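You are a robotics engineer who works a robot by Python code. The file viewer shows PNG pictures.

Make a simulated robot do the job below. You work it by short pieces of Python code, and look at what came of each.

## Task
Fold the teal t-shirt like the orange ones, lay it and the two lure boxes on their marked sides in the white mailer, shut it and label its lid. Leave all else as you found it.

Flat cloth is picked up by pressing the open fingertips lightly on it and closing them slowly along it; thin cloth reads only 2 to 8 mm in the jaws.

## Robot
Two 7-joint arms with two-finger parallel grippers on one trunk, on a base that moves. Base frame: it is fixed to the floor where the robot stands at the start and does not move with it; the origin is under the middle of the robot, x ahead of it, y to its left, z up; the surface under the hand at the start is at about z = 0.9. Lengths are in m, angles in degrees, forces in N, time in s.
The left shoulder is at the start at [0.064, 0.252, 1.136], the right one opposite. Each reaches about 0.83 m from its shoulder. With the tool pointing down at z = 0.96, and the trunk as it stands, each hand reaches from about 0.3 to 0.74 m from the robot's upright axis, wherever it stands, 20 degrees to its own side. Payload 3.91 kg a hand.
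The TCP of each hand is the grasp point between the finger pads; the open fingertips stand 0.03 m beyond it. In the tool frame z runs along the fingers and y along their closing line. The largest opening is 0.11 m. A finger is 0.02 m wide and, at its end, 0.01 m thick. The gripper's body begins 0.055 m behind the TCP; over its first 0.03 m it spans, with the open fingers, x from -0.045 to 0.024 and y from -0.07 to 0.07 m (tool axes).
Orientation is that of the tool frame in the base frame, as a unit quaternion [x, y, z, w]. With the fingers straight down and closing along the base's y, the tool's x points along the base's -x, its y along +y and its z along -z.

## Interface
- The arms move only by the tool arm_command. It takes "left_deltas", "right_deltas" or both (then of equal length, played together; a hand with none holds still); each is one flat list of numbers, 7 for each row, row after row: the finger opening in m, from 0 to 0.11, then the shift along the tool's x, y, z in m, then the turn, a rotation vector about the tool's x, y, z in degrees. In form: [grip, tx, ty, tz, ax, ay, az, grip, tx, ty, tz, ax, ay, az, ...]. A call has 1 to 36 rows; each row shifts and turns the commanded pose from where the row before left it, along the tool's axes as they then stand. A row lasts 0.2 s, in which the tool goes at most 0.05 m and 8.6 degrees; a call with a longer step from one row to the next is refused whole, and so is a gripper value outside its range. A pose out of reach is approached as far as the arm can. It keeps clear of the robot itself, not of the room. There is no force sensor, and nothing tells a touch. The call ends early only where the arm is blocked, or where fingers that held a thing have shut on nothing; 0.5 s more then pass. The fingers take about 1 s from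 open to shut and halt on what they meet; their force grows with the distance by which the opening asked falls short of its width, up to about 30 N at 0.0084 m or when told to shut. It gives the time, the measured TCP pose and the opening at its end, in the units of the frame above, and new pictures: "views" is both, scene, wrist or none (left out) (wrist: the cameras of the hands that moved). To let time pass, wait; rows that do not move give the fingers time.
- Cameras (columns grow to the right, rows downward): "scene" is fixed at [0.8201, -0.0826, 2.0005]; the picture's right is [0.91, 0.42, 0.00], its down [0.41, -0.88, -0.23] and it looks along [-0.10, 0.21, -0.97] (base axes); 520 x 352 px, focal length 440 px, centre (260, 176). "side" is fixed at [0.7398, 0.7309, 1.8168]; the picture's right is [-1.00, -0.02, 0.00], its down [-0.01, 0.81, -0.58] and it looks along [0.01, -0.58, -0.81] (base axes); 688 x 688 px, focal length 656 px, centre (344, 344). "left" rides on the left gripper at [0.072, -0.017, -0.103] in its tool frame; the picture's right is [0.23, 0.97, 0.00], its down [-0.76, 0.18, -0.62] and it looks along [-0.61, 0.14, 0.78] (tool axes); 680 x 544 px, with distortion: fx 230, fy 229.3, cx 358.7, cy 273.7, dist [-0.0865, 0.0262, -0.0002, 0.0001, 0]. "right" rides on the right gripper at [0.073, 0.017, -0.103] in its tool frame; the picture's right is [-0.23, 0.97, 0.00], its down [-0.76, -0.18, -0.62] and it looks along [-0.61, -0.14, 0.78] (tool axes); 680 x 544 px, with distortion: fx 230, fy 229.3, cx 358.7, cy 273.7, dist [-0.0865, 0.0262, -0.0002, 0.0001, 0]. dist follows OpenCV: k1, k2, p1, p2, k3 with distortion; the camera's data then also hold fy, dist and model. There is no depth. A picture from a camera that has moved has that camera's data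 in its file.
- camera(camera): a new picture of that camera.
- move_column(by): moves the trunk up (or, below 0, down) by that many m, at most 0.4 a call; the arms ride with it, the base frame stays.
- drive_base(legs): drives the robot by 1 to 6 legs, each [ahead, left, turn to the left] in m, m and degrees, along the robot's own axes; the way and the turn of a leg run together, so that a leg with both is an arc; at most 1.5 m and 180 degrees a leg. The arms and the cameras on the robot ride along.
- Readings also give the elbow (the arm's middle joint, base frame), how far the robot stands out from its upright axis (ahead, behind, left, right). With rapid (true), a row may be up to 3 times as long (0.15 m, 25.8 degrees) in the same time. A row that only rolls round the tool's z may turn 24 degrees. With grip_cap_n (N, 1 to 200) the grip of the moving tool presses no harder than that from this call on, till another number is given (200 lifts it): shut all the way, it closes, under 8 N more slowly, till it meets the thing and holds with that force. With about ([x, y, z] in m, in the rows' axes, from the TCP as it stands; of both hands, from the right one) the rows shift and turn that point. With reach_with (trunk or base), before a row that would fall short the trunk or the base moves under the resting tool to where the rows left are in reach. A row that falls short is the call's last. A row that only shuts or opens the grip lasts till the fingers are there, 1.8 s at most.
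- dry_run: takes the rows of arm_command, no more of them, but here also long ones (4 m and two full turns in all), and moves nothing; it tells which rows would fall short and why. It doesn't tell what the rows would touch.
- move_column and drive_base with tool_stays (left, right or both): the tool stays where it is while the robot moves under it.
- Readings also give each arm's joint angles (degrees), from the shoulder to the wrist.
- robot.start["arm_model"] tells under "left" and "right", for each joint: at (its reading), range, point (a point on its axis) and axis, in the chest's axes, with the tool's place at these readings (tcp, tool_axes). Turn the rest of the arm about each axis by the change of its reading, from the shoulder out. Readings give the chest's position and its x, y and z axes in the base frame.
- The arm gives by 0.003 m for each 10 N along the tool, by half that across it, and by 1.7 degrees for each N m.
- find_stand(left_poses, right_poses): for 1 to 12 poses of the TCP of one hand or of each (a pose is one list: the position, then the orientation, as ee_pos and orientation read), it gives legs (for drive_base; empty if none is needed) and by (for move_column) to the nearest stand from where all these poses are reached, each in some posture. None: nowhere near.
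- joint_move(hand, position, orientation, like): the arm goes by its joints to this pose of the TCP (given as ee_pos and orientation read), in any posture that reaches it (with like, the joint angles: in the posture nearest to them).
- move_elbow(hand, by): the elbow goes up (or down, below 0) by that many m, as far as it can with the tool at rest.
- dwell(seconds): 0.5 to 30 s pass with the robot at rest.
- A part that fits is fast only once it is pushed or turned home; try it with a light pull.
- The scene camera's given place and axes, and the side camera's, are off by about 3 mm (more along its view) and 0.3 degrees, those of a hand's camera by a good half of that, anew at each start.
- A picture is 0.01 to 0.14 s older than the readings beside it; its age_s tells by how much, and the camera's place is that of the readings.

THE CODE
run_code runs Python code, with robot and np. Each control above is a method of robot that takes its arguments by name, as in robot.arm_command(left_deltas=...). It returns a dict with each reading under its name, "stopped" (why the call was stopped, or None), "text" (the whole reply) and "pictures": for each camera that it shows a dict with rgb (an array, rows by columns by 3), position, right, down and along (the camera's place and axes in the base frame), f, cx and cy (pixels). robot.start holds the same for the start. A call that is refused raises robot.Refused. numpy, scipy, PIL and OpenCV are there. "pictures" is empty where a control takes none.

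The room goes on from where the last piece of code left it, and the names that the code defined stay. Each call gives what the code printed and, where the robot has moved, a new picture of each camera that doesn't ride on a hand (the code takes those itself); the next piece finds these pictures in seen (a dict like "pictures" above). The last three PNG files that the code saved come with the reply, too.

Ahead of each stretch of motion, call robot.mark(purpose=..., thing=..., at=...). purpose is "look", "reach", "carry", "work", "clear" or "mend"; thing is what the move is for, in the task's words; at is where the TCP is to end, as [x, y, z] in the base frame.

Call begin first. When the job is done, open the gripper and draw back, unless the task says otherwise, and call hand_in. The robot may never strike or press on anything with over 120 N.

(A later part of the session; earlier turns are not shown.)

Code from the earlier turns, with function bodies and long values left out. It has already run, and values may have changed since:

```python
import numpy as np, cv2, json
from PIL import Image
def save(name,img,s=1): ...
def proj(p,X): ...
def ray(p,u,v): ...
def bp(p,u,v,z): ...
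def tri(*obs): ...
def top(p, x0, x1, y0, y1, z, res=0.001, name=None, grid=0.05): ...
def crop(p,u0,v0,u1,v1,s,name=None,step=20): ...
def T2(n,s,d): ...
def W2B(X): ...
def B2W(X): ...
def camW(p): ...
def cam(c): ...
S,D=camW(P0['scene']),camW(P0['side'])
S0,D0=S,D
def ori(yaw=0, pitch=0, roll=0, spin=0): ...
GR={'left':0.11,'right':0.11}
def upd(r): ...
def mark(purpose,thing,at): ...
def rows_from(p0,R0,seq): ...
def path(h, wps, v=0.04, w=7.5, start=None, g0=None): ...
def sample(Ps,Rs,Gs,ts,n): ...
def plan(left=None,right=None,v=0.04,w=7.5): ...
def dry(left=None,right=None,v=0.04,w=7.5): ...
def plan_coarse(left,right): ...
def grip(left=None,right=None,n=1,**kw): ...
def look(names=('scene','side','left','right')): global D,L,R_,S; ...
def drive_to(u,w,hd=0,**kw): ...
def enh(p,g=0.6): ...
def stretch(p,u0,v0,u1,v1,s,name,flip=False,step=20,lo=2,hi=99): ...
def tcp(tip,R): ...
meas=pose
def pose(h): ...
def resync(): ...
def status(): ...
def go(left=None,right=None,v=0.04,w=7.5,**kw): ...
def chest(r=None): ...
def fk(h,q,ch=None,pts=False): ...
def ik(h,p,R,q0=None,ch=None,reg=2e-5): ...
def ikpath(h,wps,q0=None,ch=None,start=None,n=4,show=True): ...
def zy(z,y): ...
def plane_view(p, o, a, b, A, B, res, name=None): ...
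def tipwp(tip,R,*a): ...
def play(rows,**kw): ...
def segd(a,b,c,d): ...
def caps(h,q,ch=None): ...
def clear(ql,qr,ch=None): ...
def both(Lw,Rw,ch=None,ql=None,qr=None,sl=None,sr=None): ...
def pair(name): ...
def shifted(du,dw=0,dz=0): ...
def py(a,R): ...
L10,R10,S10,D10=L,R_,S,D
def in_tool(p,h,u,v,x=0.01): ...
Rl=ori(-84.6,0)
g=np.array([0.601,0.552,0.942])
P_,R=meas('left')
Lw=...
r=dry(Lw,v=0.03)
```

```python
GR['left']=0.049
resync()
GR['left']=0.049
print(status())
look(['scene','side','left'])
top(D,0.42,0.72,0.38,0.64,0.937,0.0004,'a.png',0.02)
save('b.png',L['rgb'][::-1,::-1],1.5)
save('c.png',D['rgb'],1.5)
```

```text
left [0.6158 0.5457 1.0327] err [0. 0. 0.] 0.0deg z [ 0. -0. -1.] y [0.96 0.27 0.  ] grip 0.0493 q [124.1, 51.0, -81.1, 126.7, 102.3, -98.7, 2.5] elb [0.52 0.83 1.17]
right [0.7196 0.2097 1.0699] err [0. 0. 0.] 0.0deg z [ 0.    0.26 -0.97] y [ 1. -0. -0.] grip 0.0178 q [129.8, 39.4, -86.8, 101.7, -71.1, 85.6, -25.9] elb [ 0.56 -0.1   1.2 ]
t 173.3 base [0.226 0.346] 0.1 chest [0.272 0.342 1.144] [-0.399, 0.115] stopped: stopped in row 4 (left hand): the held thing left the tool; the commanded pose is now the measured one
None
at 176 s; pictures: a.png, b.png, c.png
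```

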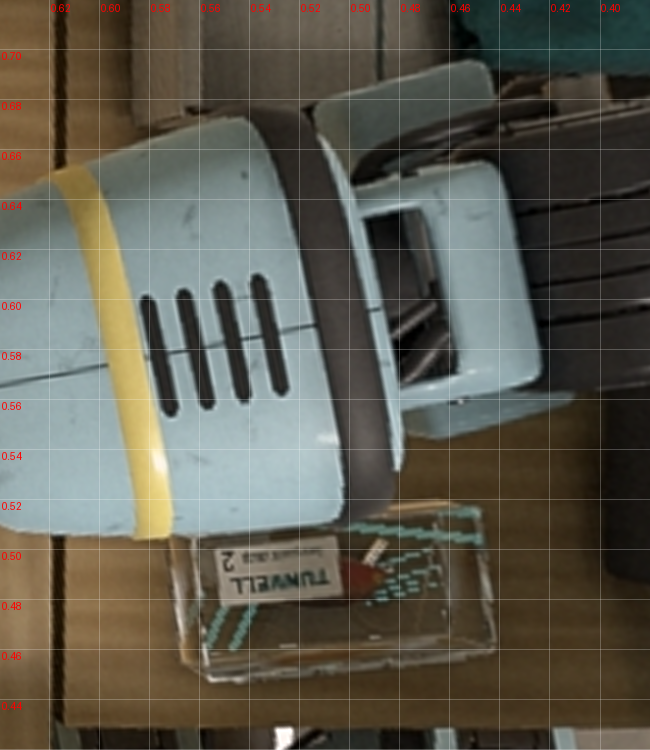

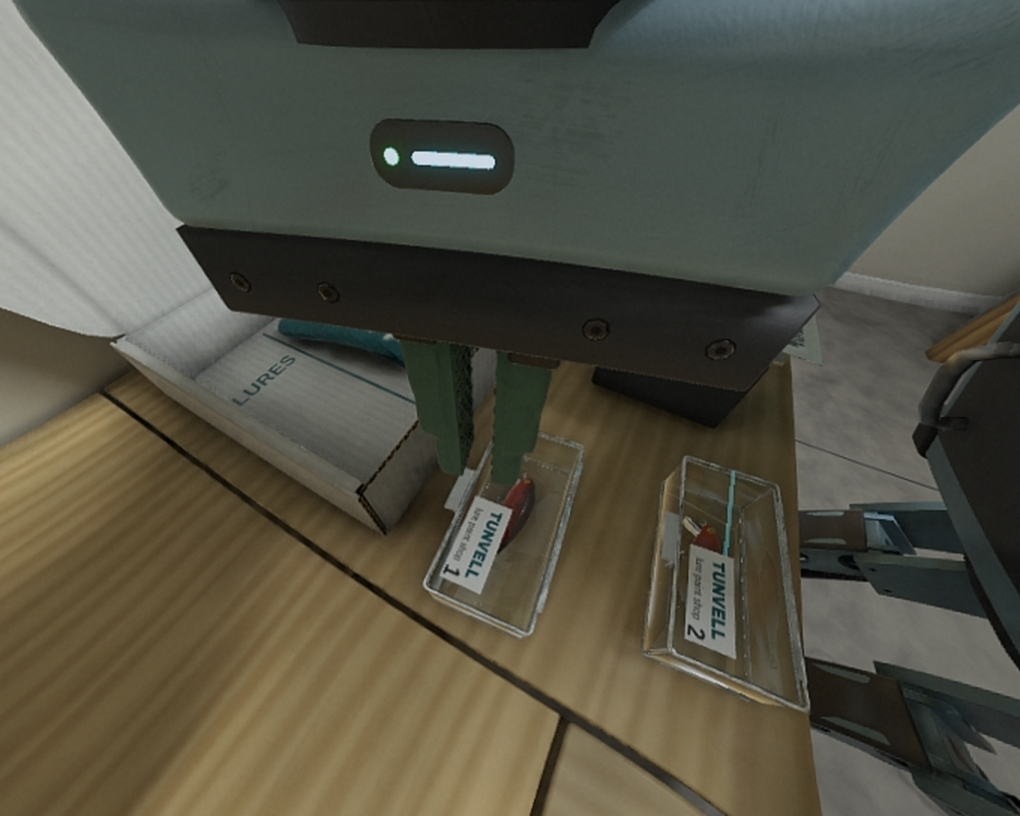

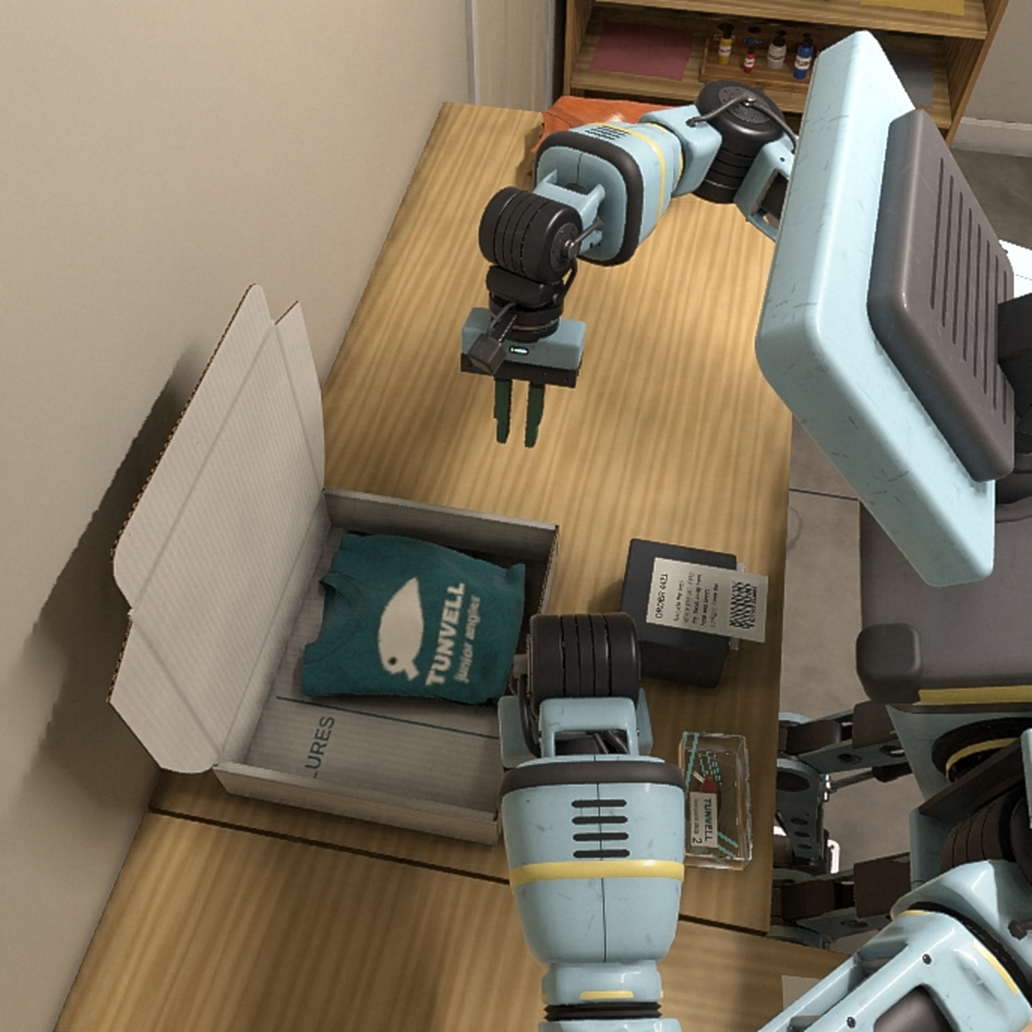

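```python
rr=robot.camera(camera='left')
print({k:v for k,v in rr.items() if k not in('pictures',)})
top(L,0.42,0.72,0.40,0.62,0.937,0.0003,'a.png',0.02)
crop(L,300,100,460,280,6,'b.png',10)
```

```text
{'stopped': None, 'text': 'taken', 'taken': ''}
at 176 s; pictures: a.png, b.png
```

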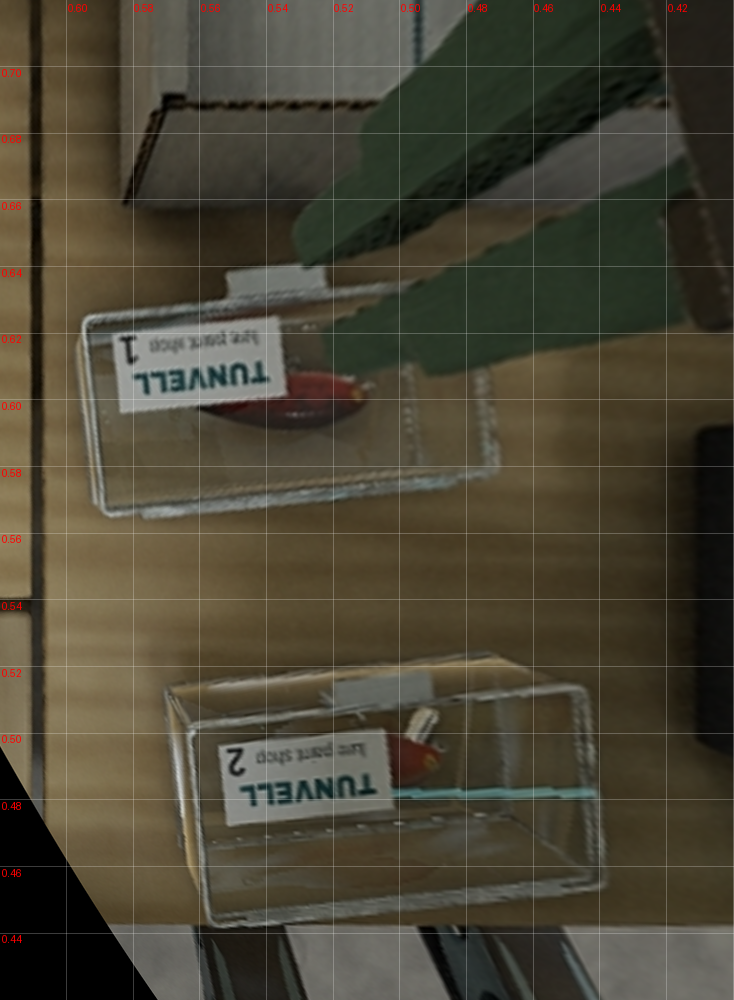

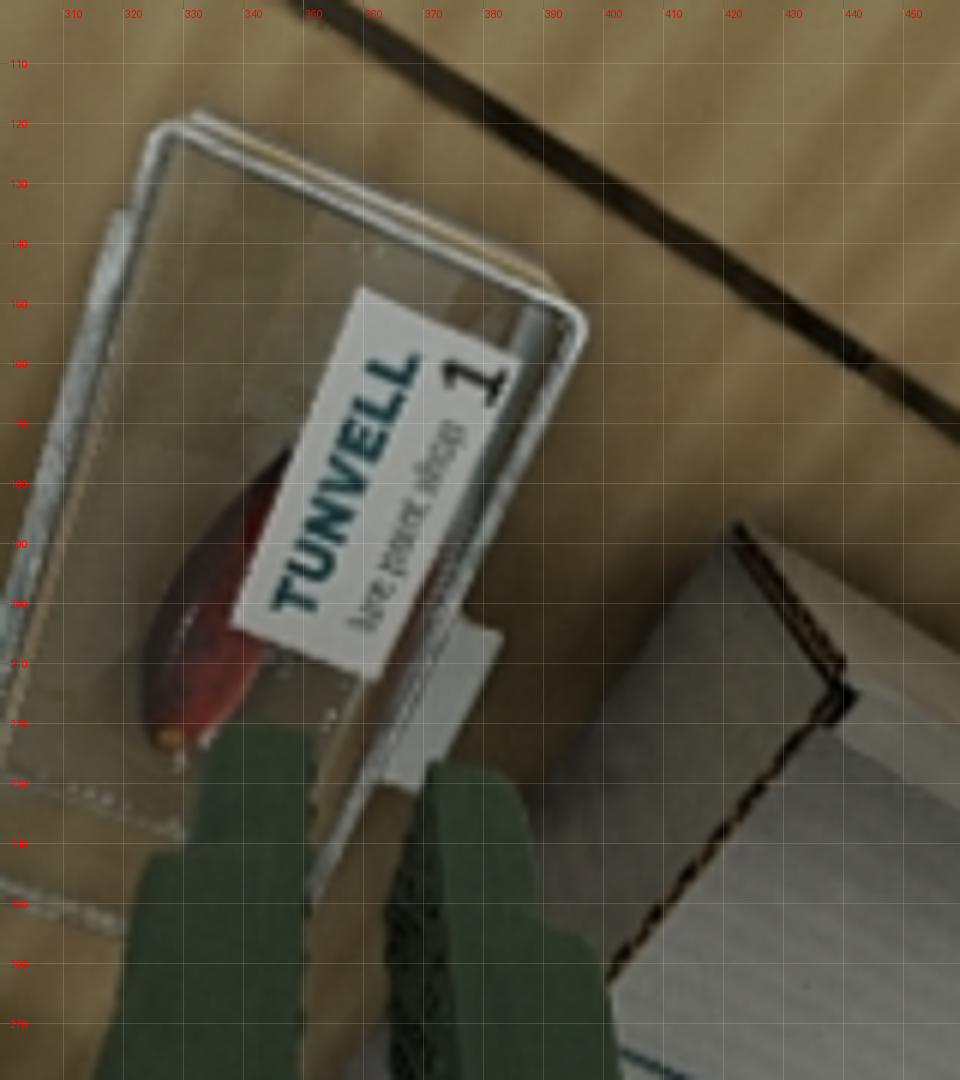

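```python
print(L['position'])
def fl(p,u0,v0,u1,v1,s,name):
    im=p['rgb'][v0:v1,u0:u1][::-1,::-1].astype(np.float32)
    lo,hi=np.percentile(im,[0.5,99.8]); im=np.clip((im-lo)/(hi-lo),0,1)**0.8*255
    Image.fromarray(im.astype(np.uint8)).resize((int((u1-u0)*s),int((v1-v0)*s)),Image.LANCZOS).save(name)
fl(L,125,55,270,255,5,'a.png')
fl(L,280,105,410,265,6,'b.png')
uv=proj(D0,np.array([[0.54,0.51,0.92]]))[0].astype(int);print(uv)
crop(D0,uv[0]-80,uv[1]-65,uv[0]+80,uv[1]+65,6,'c.png',0)
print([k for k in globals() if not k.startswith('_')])
```

```text
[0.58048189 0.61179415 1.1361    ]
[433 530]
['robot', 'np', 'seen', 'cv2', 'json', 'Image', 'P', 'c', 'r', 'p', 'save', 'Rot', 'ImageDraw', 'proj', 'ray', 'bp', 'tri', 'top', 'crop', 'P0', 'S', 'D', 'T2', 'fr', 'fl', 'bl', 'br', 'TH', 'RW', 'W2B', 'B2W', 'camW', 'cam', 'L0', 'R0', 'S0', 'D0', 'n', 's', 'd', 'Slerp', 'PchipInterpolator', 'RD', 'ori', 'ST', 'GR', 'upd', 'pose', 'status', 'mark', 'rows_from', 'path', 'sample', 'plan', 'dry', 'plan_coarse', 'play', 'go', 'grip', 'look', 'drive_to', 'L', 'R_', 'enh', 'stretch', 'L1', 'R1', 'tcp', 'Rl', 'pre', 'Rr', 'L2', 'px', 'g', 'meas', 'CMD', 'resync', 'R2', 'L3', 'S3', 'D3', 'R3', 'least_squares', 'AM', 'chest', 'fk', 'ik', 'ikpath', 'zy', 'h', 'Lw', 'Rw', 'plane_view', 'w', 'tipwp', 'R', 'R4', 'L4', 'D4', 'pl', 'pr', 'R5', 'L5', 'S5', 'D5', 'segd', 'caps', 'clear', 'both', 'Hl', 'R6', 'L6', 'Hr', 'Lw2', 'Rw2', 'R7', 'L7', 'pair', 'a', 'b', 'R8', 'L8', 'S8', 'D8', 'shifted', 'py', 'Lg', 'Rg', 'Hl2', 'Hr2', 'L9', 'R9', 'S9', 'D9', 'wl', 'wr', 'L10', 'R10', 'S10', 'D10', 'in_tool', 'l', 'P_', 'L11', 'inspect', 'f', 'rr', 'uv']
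at 176 s; pictures: a.png, b.png, c.png
```

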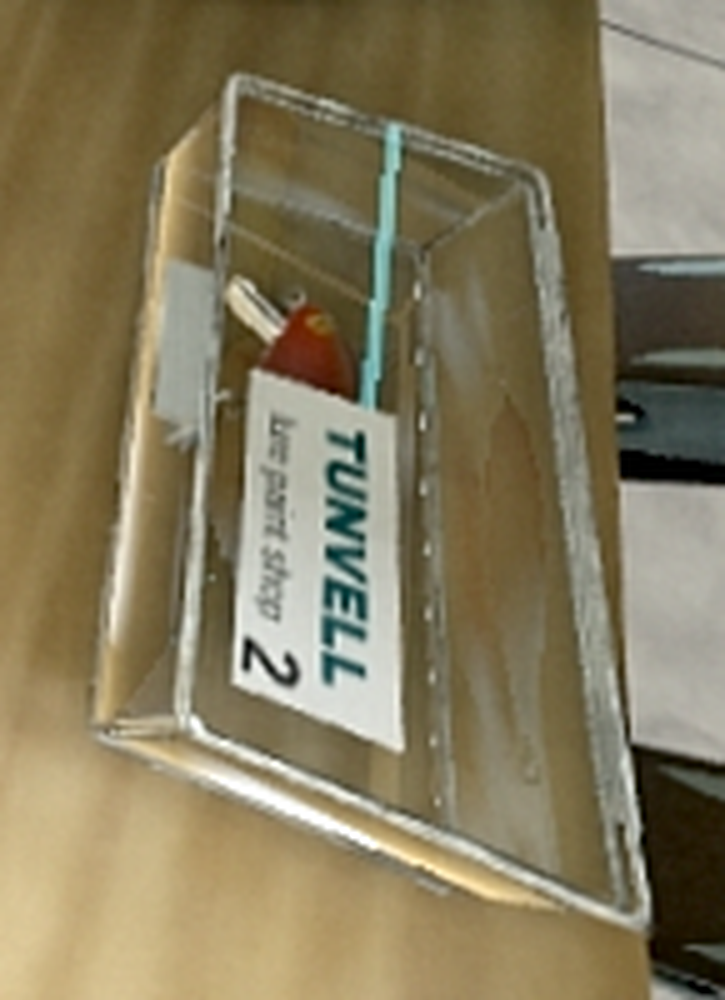

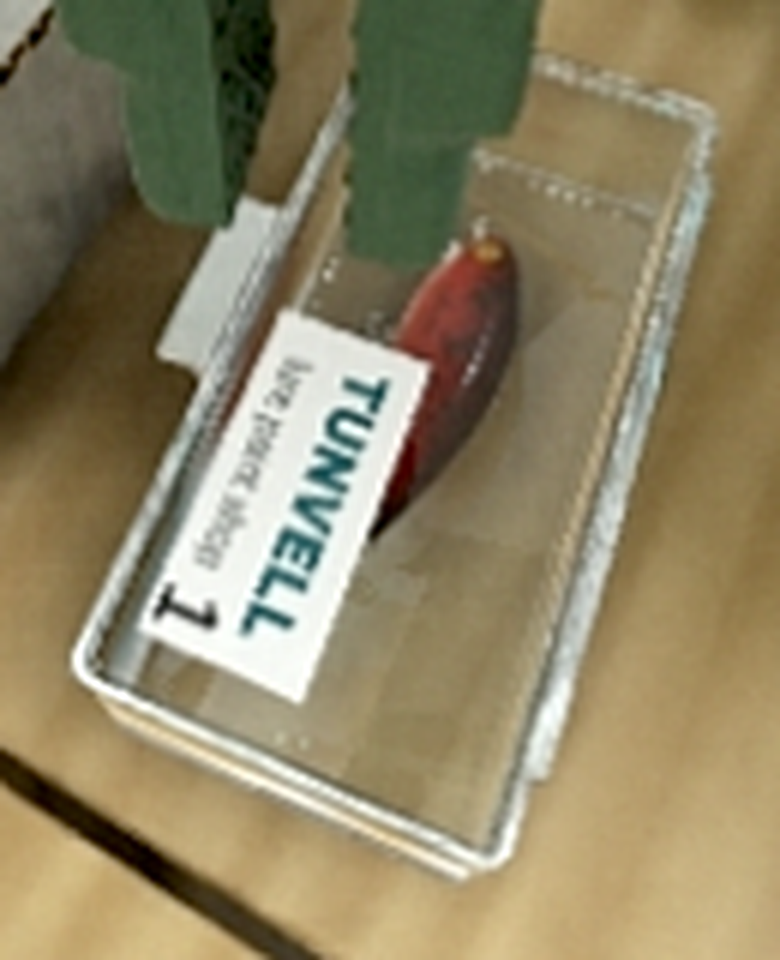

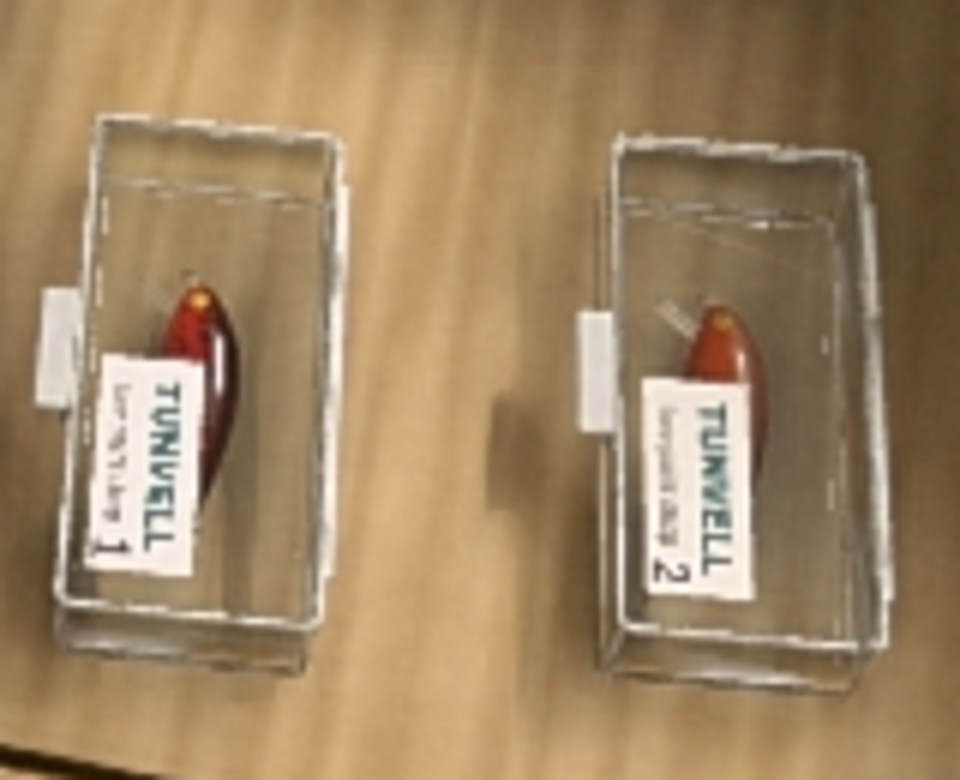

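```python
GR['left']=0.03
Rb=ori(-84.6,0)
e=np.array([np.cos(np.radians(-84.6)),np.sin(np.radians(-84.6)),0])
c1=np.array([0.6015,0.5325,0.0])
g1=c1-0.030*e
mark('mend','lure box 1',[g1[0],g1[1],0.940])
r=go(left=[(np.r_[g1[:2]+[0.004,-0.004],1.015],ori(-81,0),0.06,0.012),(np.r_[g1[:2],0.978],Rb,0.076,0.015)],grip_cap_n=18)
status()
look(['left','side','scene'])
top(L,0.52,0.70,0.44,0.62,0.937,0.0002,'a.png',0.01)
save('b.png',L['rgb'][:340][::-1,::-1],2)
```

```text
left [0.5987 0.5623 0.9777] err [-0.  -0.1 -0.3] 0.0deg z [ 0.  0. -1.] y [1.   0.09 0.  ] grip 0.0757 q [117.0, 56.0, -83.5, 132.7, 94.5, -94.8, -8.0] elb [0.5  0.85 1.14]
right [0.7196 0.2095 1.0699] err [ 0.  -0.2  0. ] 0.0deg z [ 0.    0.26 -0.97] y [ 1. -0. -0.] grip 0.0178 q [129.8, 39.4, -86.8, 101.7, -71.1, 85.6, -25.9] elb [ 0.56 -0.1   1.2 ]
t 177.4 base [0.226 0.346] 0.1 chest [0.272 0.341 1.145] [-0.399, 0.115] stopped: None
at 177 s; pictures: scene, side, a.png, b.png
```

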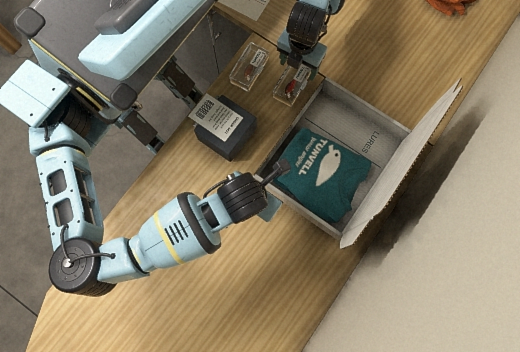

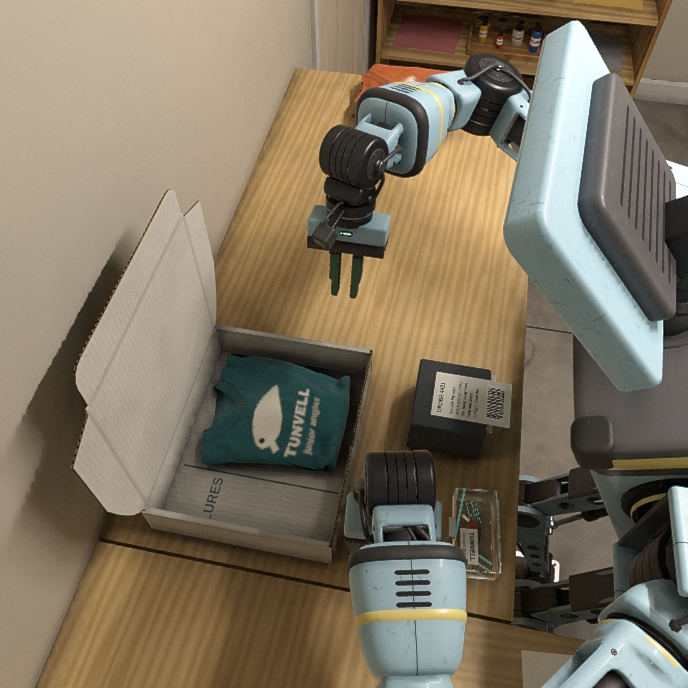

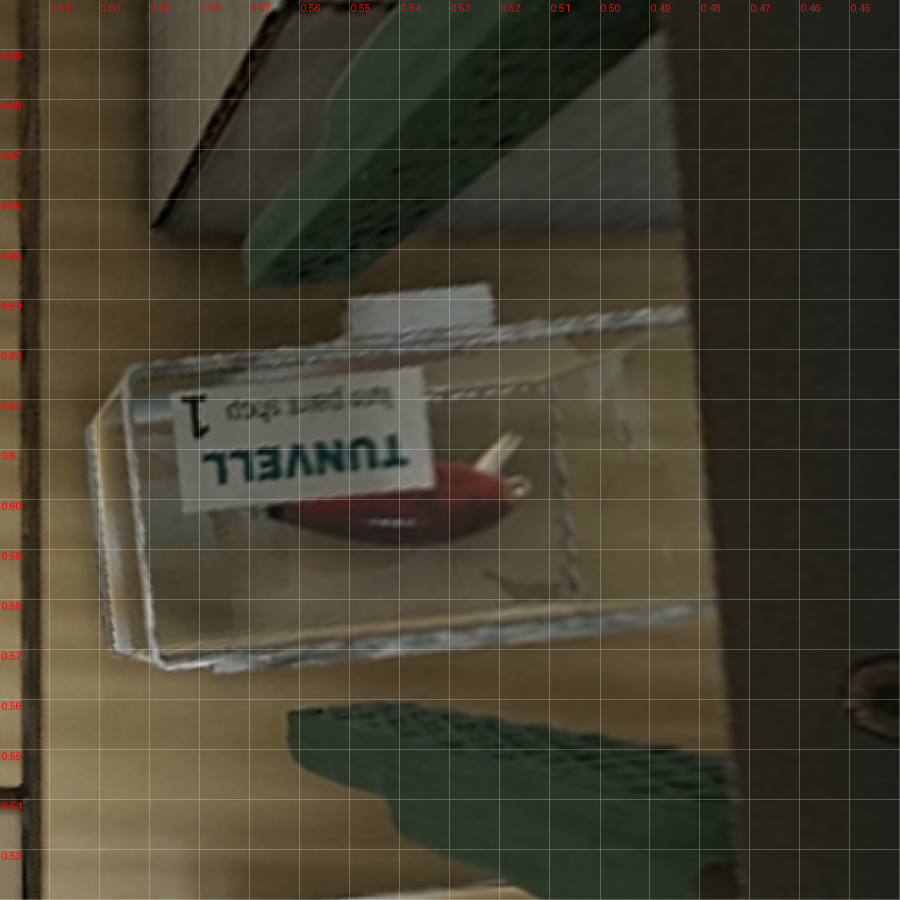

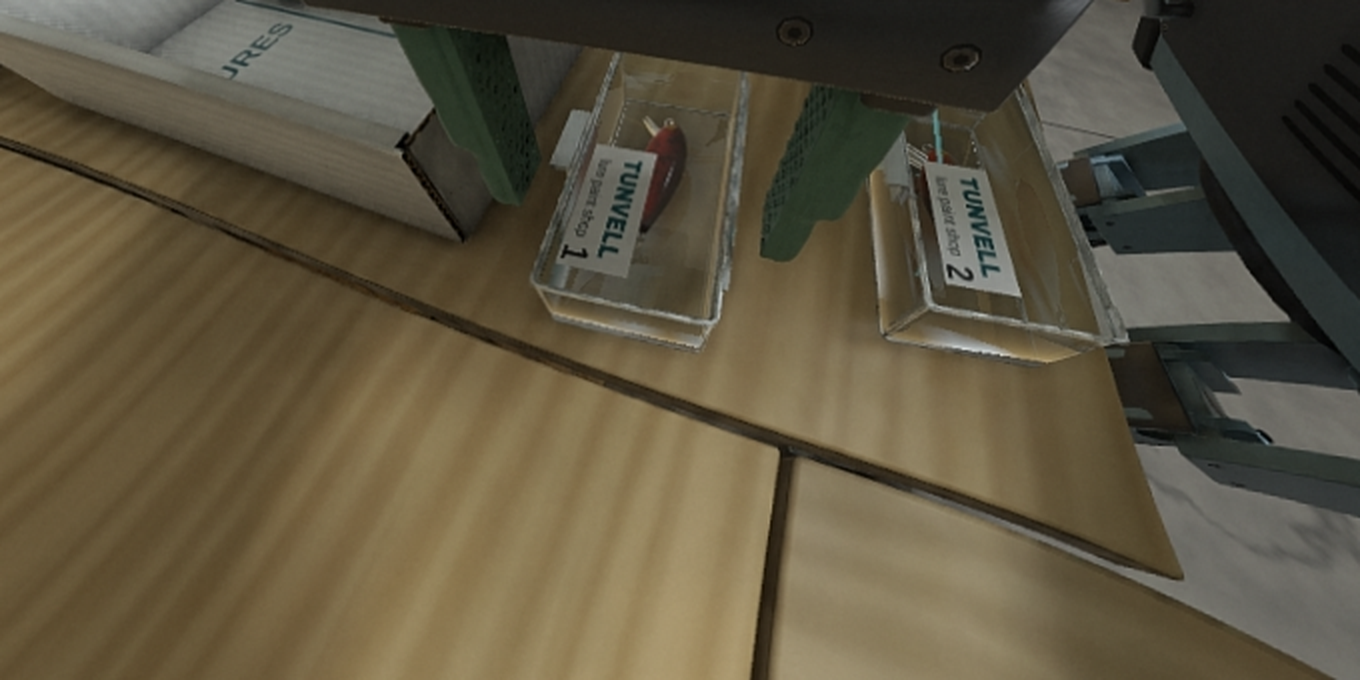

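```python
r=go(left=[(np.r_[g1[:2]+[0,-0.001],0.940],Rb,0.072,0.02)])
status()
r=grip(left=0.0,n=1,grip_cap_n=18); print(r['left_gripper_width'],r['time_s'])
r=robot.dwell(seconds=0.6); print(r['left_gripper_width'],r['time_s'])
look(['left']); La=L
mark('carry','lure box 1',[0.833,0.509,0.942])
r=go(left=[(np.r_[g1[:2]+[0,-0.001],0.962],Rb,0.0,0.008)])
status()
look(['left','side','scene'])
save('a.png',np.vstack([La['rgb'][100:340,150:560][::-1,::-1],L['rgb'][100:340,150:560][::-1,::-1]]),2.2)
```

```text
left [0.5985 0.5617 0.9401] err [-0.2  0.3  0.1] 0.1deg z [ 0.  0. -1.] y [1.   0.09 0.  ] grip 0.0717 q [112.4, 56.0, -86.1, 133.0, 88.2, -91.9, -7.9] elb [0.5  0.85 1.12]
right [0.7195 0.2096 1.0701] err [-0.1 -0.1  0.2] 0.0deg z [ 0.    0.26 -0.97] y [ 1. -0. -0.] grip 0.0178 q [129.8, 39.4, -86.8, 101.7, -71.1, 85.6, -25.9] elb [ 0.56 -0.1   1.2 ]
t 178.4 base [0.226 0.346] 0.1 chest [0.272 0.342 1.145] [-0.399, 0.115] stopped: None
0.0582 179.6
0.0581 180.2
left [0.5987 0.5616 0.962 ] err [-0.   0.2  0. ] 0.2deg z [ 0.  0. -1.] y [1.   0.09 0.  ] grip 0.0581 q [115.6, 56.0, -85.3, 132.9, 91.9, -93.1, -7.9] elb [0.5  0.85 1.13]
right [0.7195 0.2095 1.0699] err [-0.1 -0.2  0. ] 0.0deg z [ 0.    0.26 -0.97] y [ 1. -0. -0.] grip 0.0178 q [129.7, 39.4, -86.9, 101.7, -71.2, 85.5, -25.9] elb [ 0.56 -0.1   1.2 ]
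t 181.2 base [0.226 0.346] 0.1 chest [0.271 0.342 1.145] [-0.399, 0.115] stopped: None
at 181 s; pictures: scene, side, a.png
```

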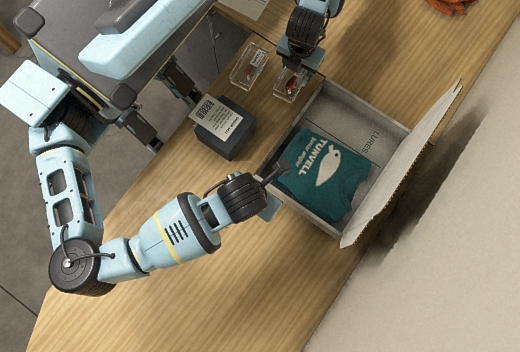

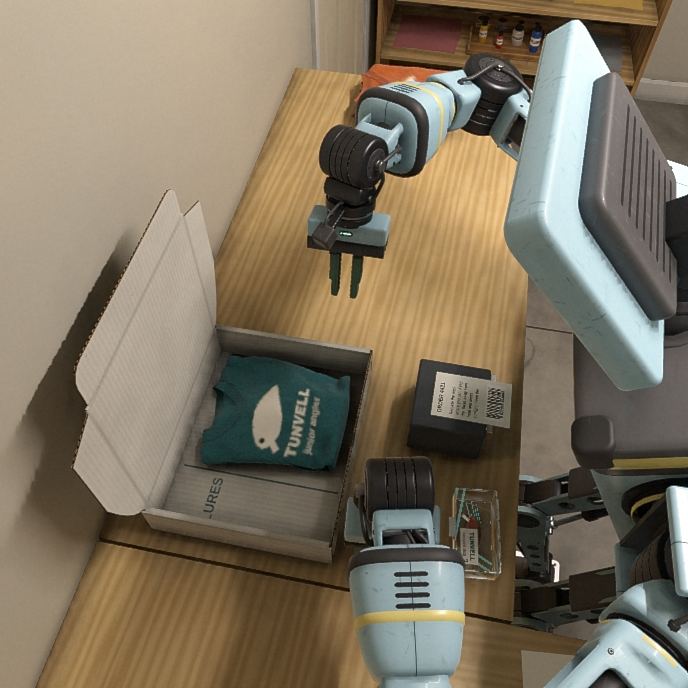

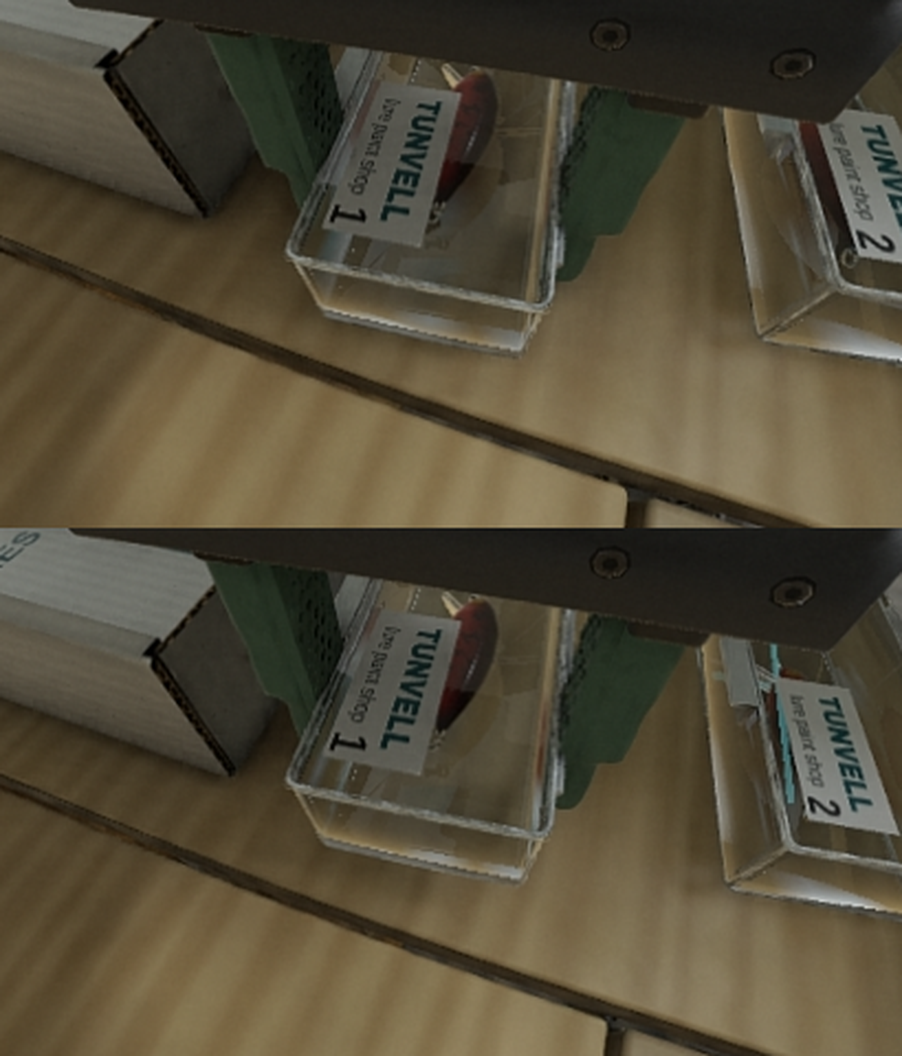

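```python
Lw=[(np.array([0.603,0.560,1.012]),ori(-82,0),0.0,0.025),
    (np.array([0.68,0.540,1.04]),ori(-48,0),0.0,0.03),
    (np.array([0.785,0.515,1.035]),ori(-8,0),0.0,0.03),
    (np.array([0.826,0.509,1.005]),ori(0,0),0.0,0.02)]
ikpath('left',Lw)
d=dry(left=Lw); print(d['text'][:300])
if 'every row' in d['text']:
    r=go(left=Lw,w=8)
    status()
    look(['left','side','scene'])
    save('a.png',L['rgb'][:340][::-1,::-1],2)
    top(S,0.64,0.98,0.40,0.64,0.963,0.0004,'b.png',0.02)
    top(D,0.64,0.98,0.40,0.64,0.963,0.0004,'c.png',0.02)
```

```text
left [0.603 0.56  1.012] [121.  55. -81. 131. 100. -98.  -5.] err 0.000 0.0 elb [0.5  0.85 1.16]
left [0.68 0.54 1.04] [ 123.   45.  -81.  113.   99. -101.   20.] err 0.000 0.0 elb [0.54 0.81 1.17]
left [0.785 0.515 1.035] [ 122.   32.  -83.   86.   94. -100.   47.] err 0.000 0.0 elb [0.59 0.74 1.17]
left [0.826 0.509 1.005] [120.  26. -85.  74.  91. -97.  48.] err 0.000 0.0 elb [0.6  0.72 1.16]
15 rows: every row is in reach
every row is in reach
left [0.8261 0.5093 1.0049] err [ 0.1  0.3 -0.1] 0.3deg z [ 0. -0. -1.] y [ 0.  1. -0.] grip 0.0581 q [121.6, 26.5, -87.6, 74.3, 92.9, -95.3, 47.7] elb [0.6  0.72 1.16]
right [0.7196 0.2097 1.0701] err [0.  0.  0.2] 0.0deg z [ 0.    0.26 -0.97] y [ 1. -0. -0.] grip 0.0178 q [129.7, 39.4, -86.9, 101.7, -71.2, 85.5, -25.9] elb [ 0.56 -0.1   1.2 ]
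t 184.4 base [0.226 0.346] 0.1 chest [0.272 0.342 1.145] [-0.399, 0.115] stopped: None
at 184 s; pictures: scene, side, a.png, b.png, c.png
```

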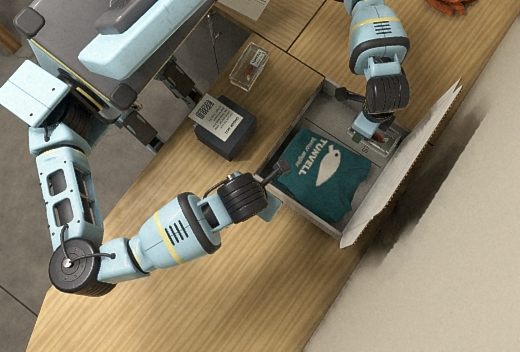

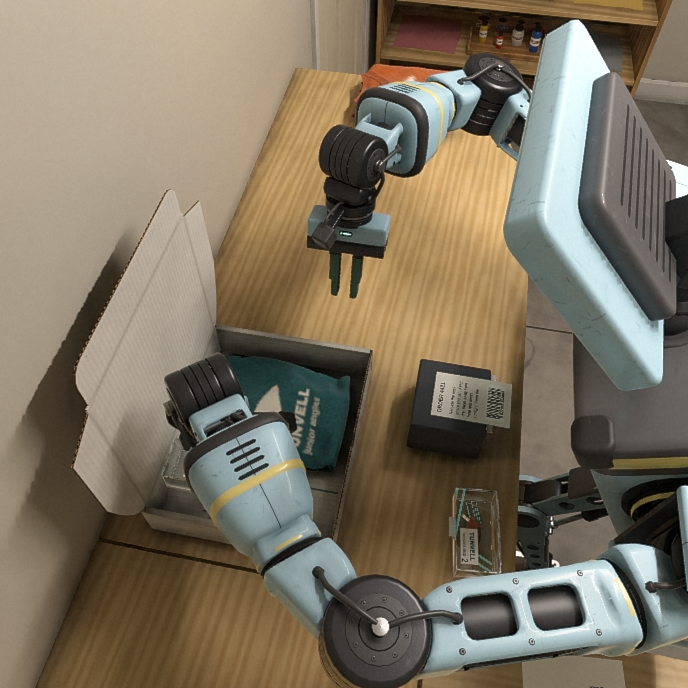

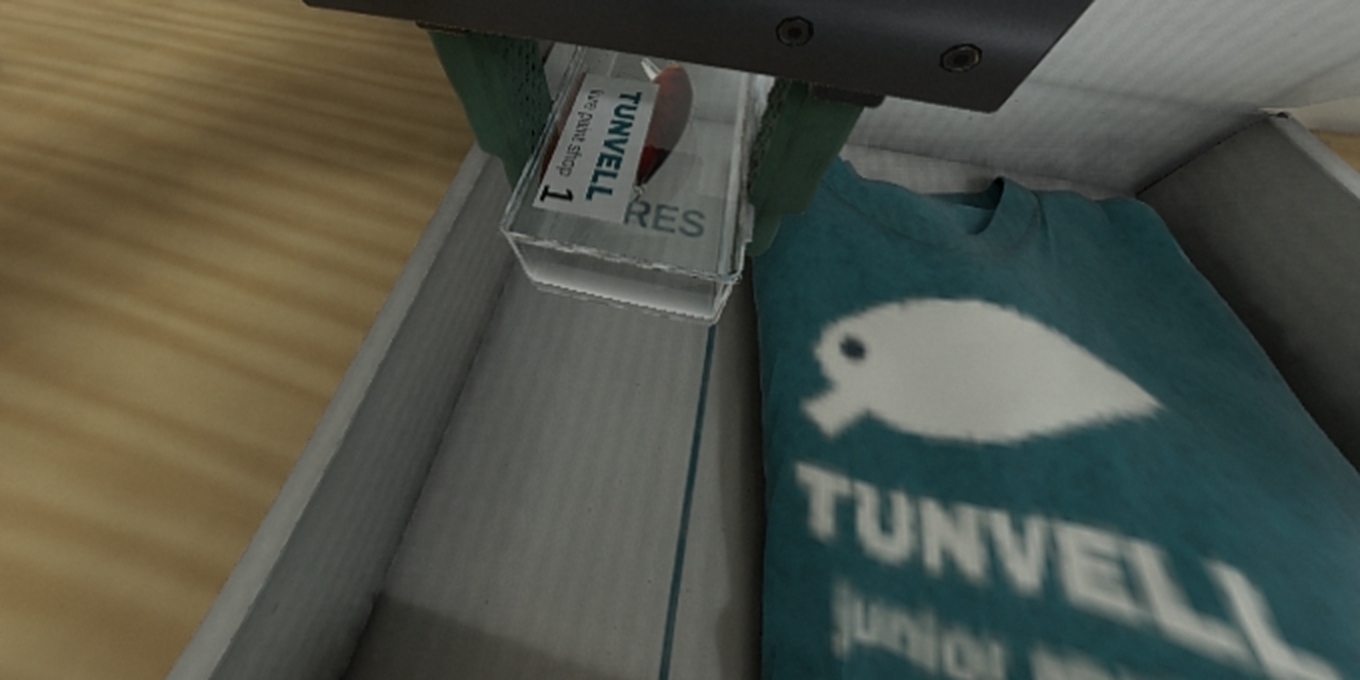

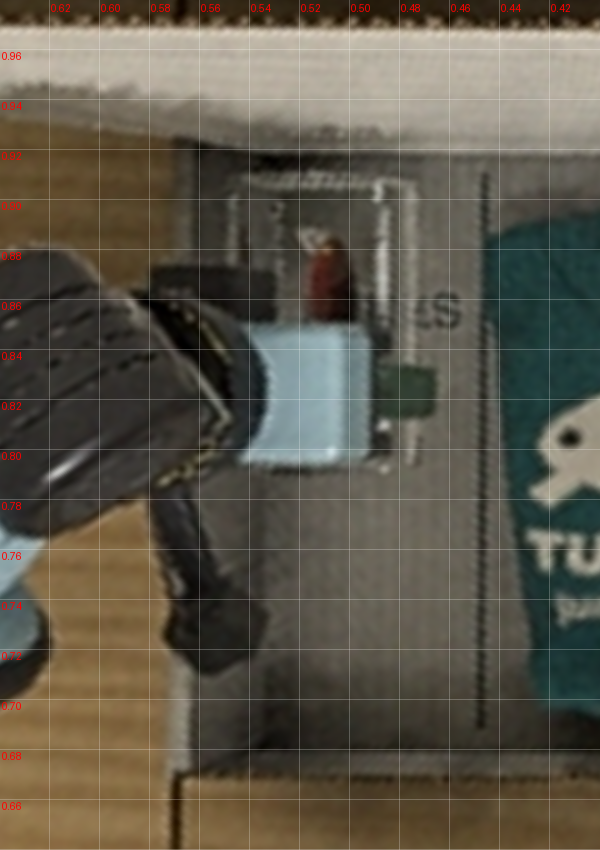

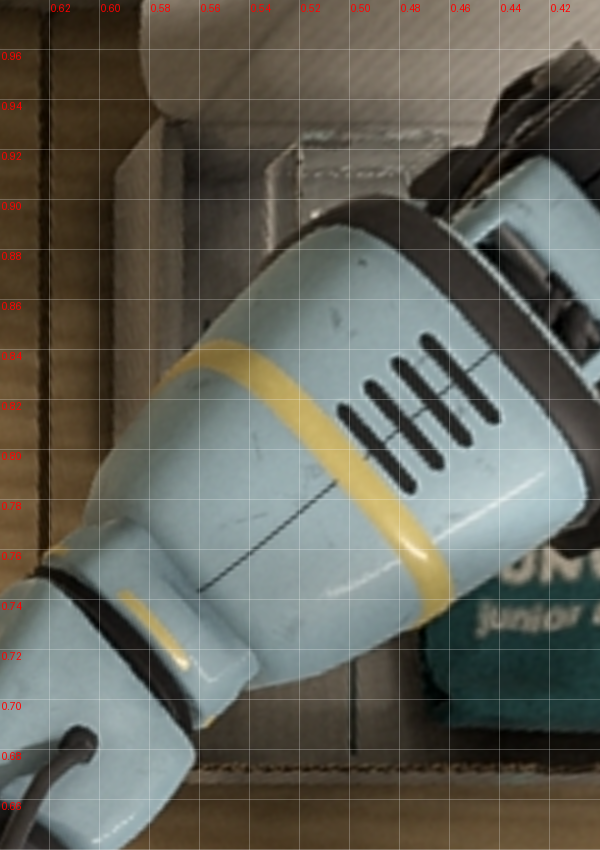

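```python
a=top(L,0.68,0.96,0.42,0.60,0.963,0.0003,None,0.01);b=top(L,0.68,0.96,0.42,0.60,0.905,0.0003,None,0.01)
Image.fromarray(np.hstack([np.array(a),np.array(b)])).save('a.png'); print(L['position'])
```

```text
[0.75383947 0.49360177 1.1082    ]
at 184 s; pictures: a.png
```

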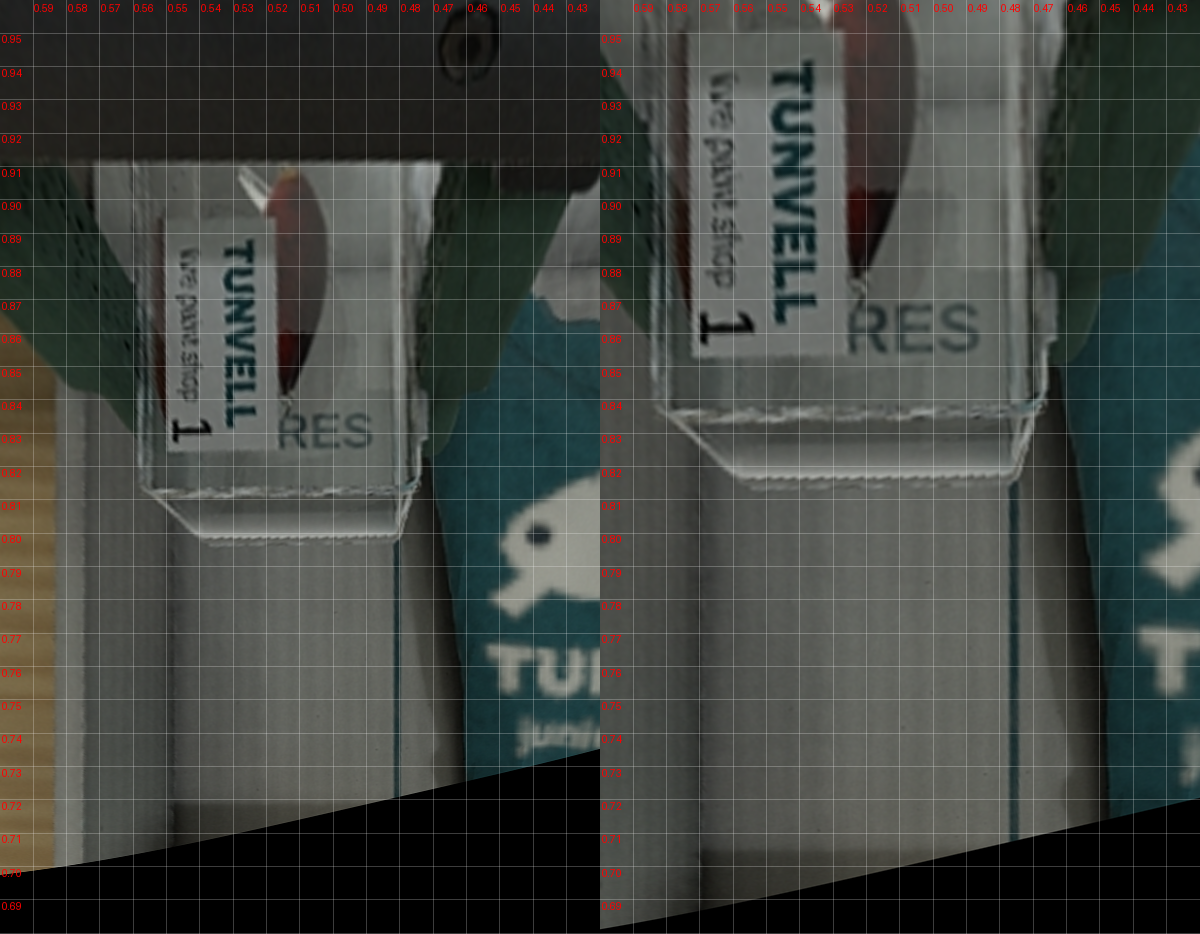

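```python
mark('carry','lure box 1',[0.835,0.512,0.9428])
r=go(left=[(np.array([0.834,0.512,0.975]),ori(0,0),0.0,0.02),(np.array([0.835,0.512,0.9428]),ori(0,0),0.0,0.012)])
status()
mark('clear','lure box 1',[0.835,0.512,1.02])
r=grip(left=0.066); print(r['left_gripper_width'])
look(['left','side','scene'])
save('a.png',L['rgb'][:340][::-1,::-1],2)
c2=np.array([0.4790,0.5005,0]); e2=np.array([np.cos(np.radians(-84.2)),np.sin(np.radians(-84.2)),0]); g2=c2-0.030*e2; print(g2)
Rw=[(np.array([0.60,0.38,1.07]),ori(-87,0),0.05),(np.r_[g2[:2],1.0],ori(-84.2,0),0.076),(np.r_[g2[:2],0.94],ori(-84.2,0),0.076),(np.r_[g2[:2],1.02],ori(-84.2,0),0.076),(np.array([0.62,0.52,1.03]),ori(-40,0),0.076),(np.array([0.715,0.513,1.01]),ori(0,0),0.076),(np.array([0.715,0.513,0.943]),ori(0,0),0.076)]
ikpath('right',Rw)
print(dry(right=Rw)['text'][:500])
```

```text
left [0.8347 0.5122 0.9436] err [-0.3  0.2  0.8] 0.1deg z [ 0. -0. -1.] y [-0.  1. -0.] grip 0.0581 q [116.9, 26.0, -90.7, 72.4, 90.4, -89.4, 46.2] elb [0.6  0.71 1.14]
right [0.7195 0.2095 1.0701] err [-0.1 -0.2  0.2] 0.0deg z [ 0.    0.26 -0.97] y [ 1. -0. -0.] grip 0.0178 q [129.7, 39.4, -86.9, 101.7, -71.2, 85.5, -25.9] elb [ 0.56 -0.1   1.2 ]
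t 185.9 base [0.226 0.346] 0.1 chest [0.271 0.342 1.145] [-0.399, 0.115] stopped: None
0.0661
[0.47596831 0.53034642 0.        ]
right [0.6  0.38 1.07] [135.   8. -86. 104. -71.  92.   4.] err 0.000 0.0 elb [0.61 0.07 1.24]
right [0.476 0.53  1.   ] [132. -21. -90.  94. -76.  84.  19.] err 0.000 0.0 elb [0.58 0.24 1.22]
right [0.476 0.53  0.94 ] [128. -23. -97.  95. -81.  78.  20.] err 0.000 0.0 elb [0.58 0.25 1.19]
right [0.476 0.53  1.02 ] [134. -21. -87.  93. -74.  86.  18.] err 0.000 0.0 elb [0.58 0.24 1.22]
right [0.62 0.52 1.03] [131. -16. -90.  74. -76.  90. -50.] err 0.000 0.0 elb [0.59 0.21 1.21]
right [0.715 0.513 1.01 ] [ 127.  -20.  -93.   51.  -78.   91. -109.] err 0.000 0.0 elb [0.59 0.23 1.19]
right [0.715 0.513 0.943] [ 121.  -20.  -97.   53.  -82.   85. -108.] err 0.000 0.0 elb [0.59 0.23 1.15]
29 rows: right hand would fall short: row 9, 10, 25, 26, 27, 28 (row 9: the arm would meet the robot's body; short by 0.02 m and 0.0 degrees; no clear posture reaches the last pose from here; it does with the base 0.1 m ahead and 0.0 to the left; it does with the tool turned by [15.0, -3.0, 0.0] degrees about the base axes; with reach_with the robot looks for a place from which the rows are in reach)
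right hand would fall short: row 9, 10, 25, 26, 27, 28 (row 9: the arm would meet the robot's body; short by 0.02 m and 0.0 degrees; no clear posture reaches the last pose from here; it does with the base 0.1 m ahead and 0.0 to the left; it does with the tool turned by [15.0, -3.0, 0.0] degrees about the base axes; with reach_with the robot looks for a place from which the rows are in reach)
at 186 s; pictures: scene, side, a.png
```

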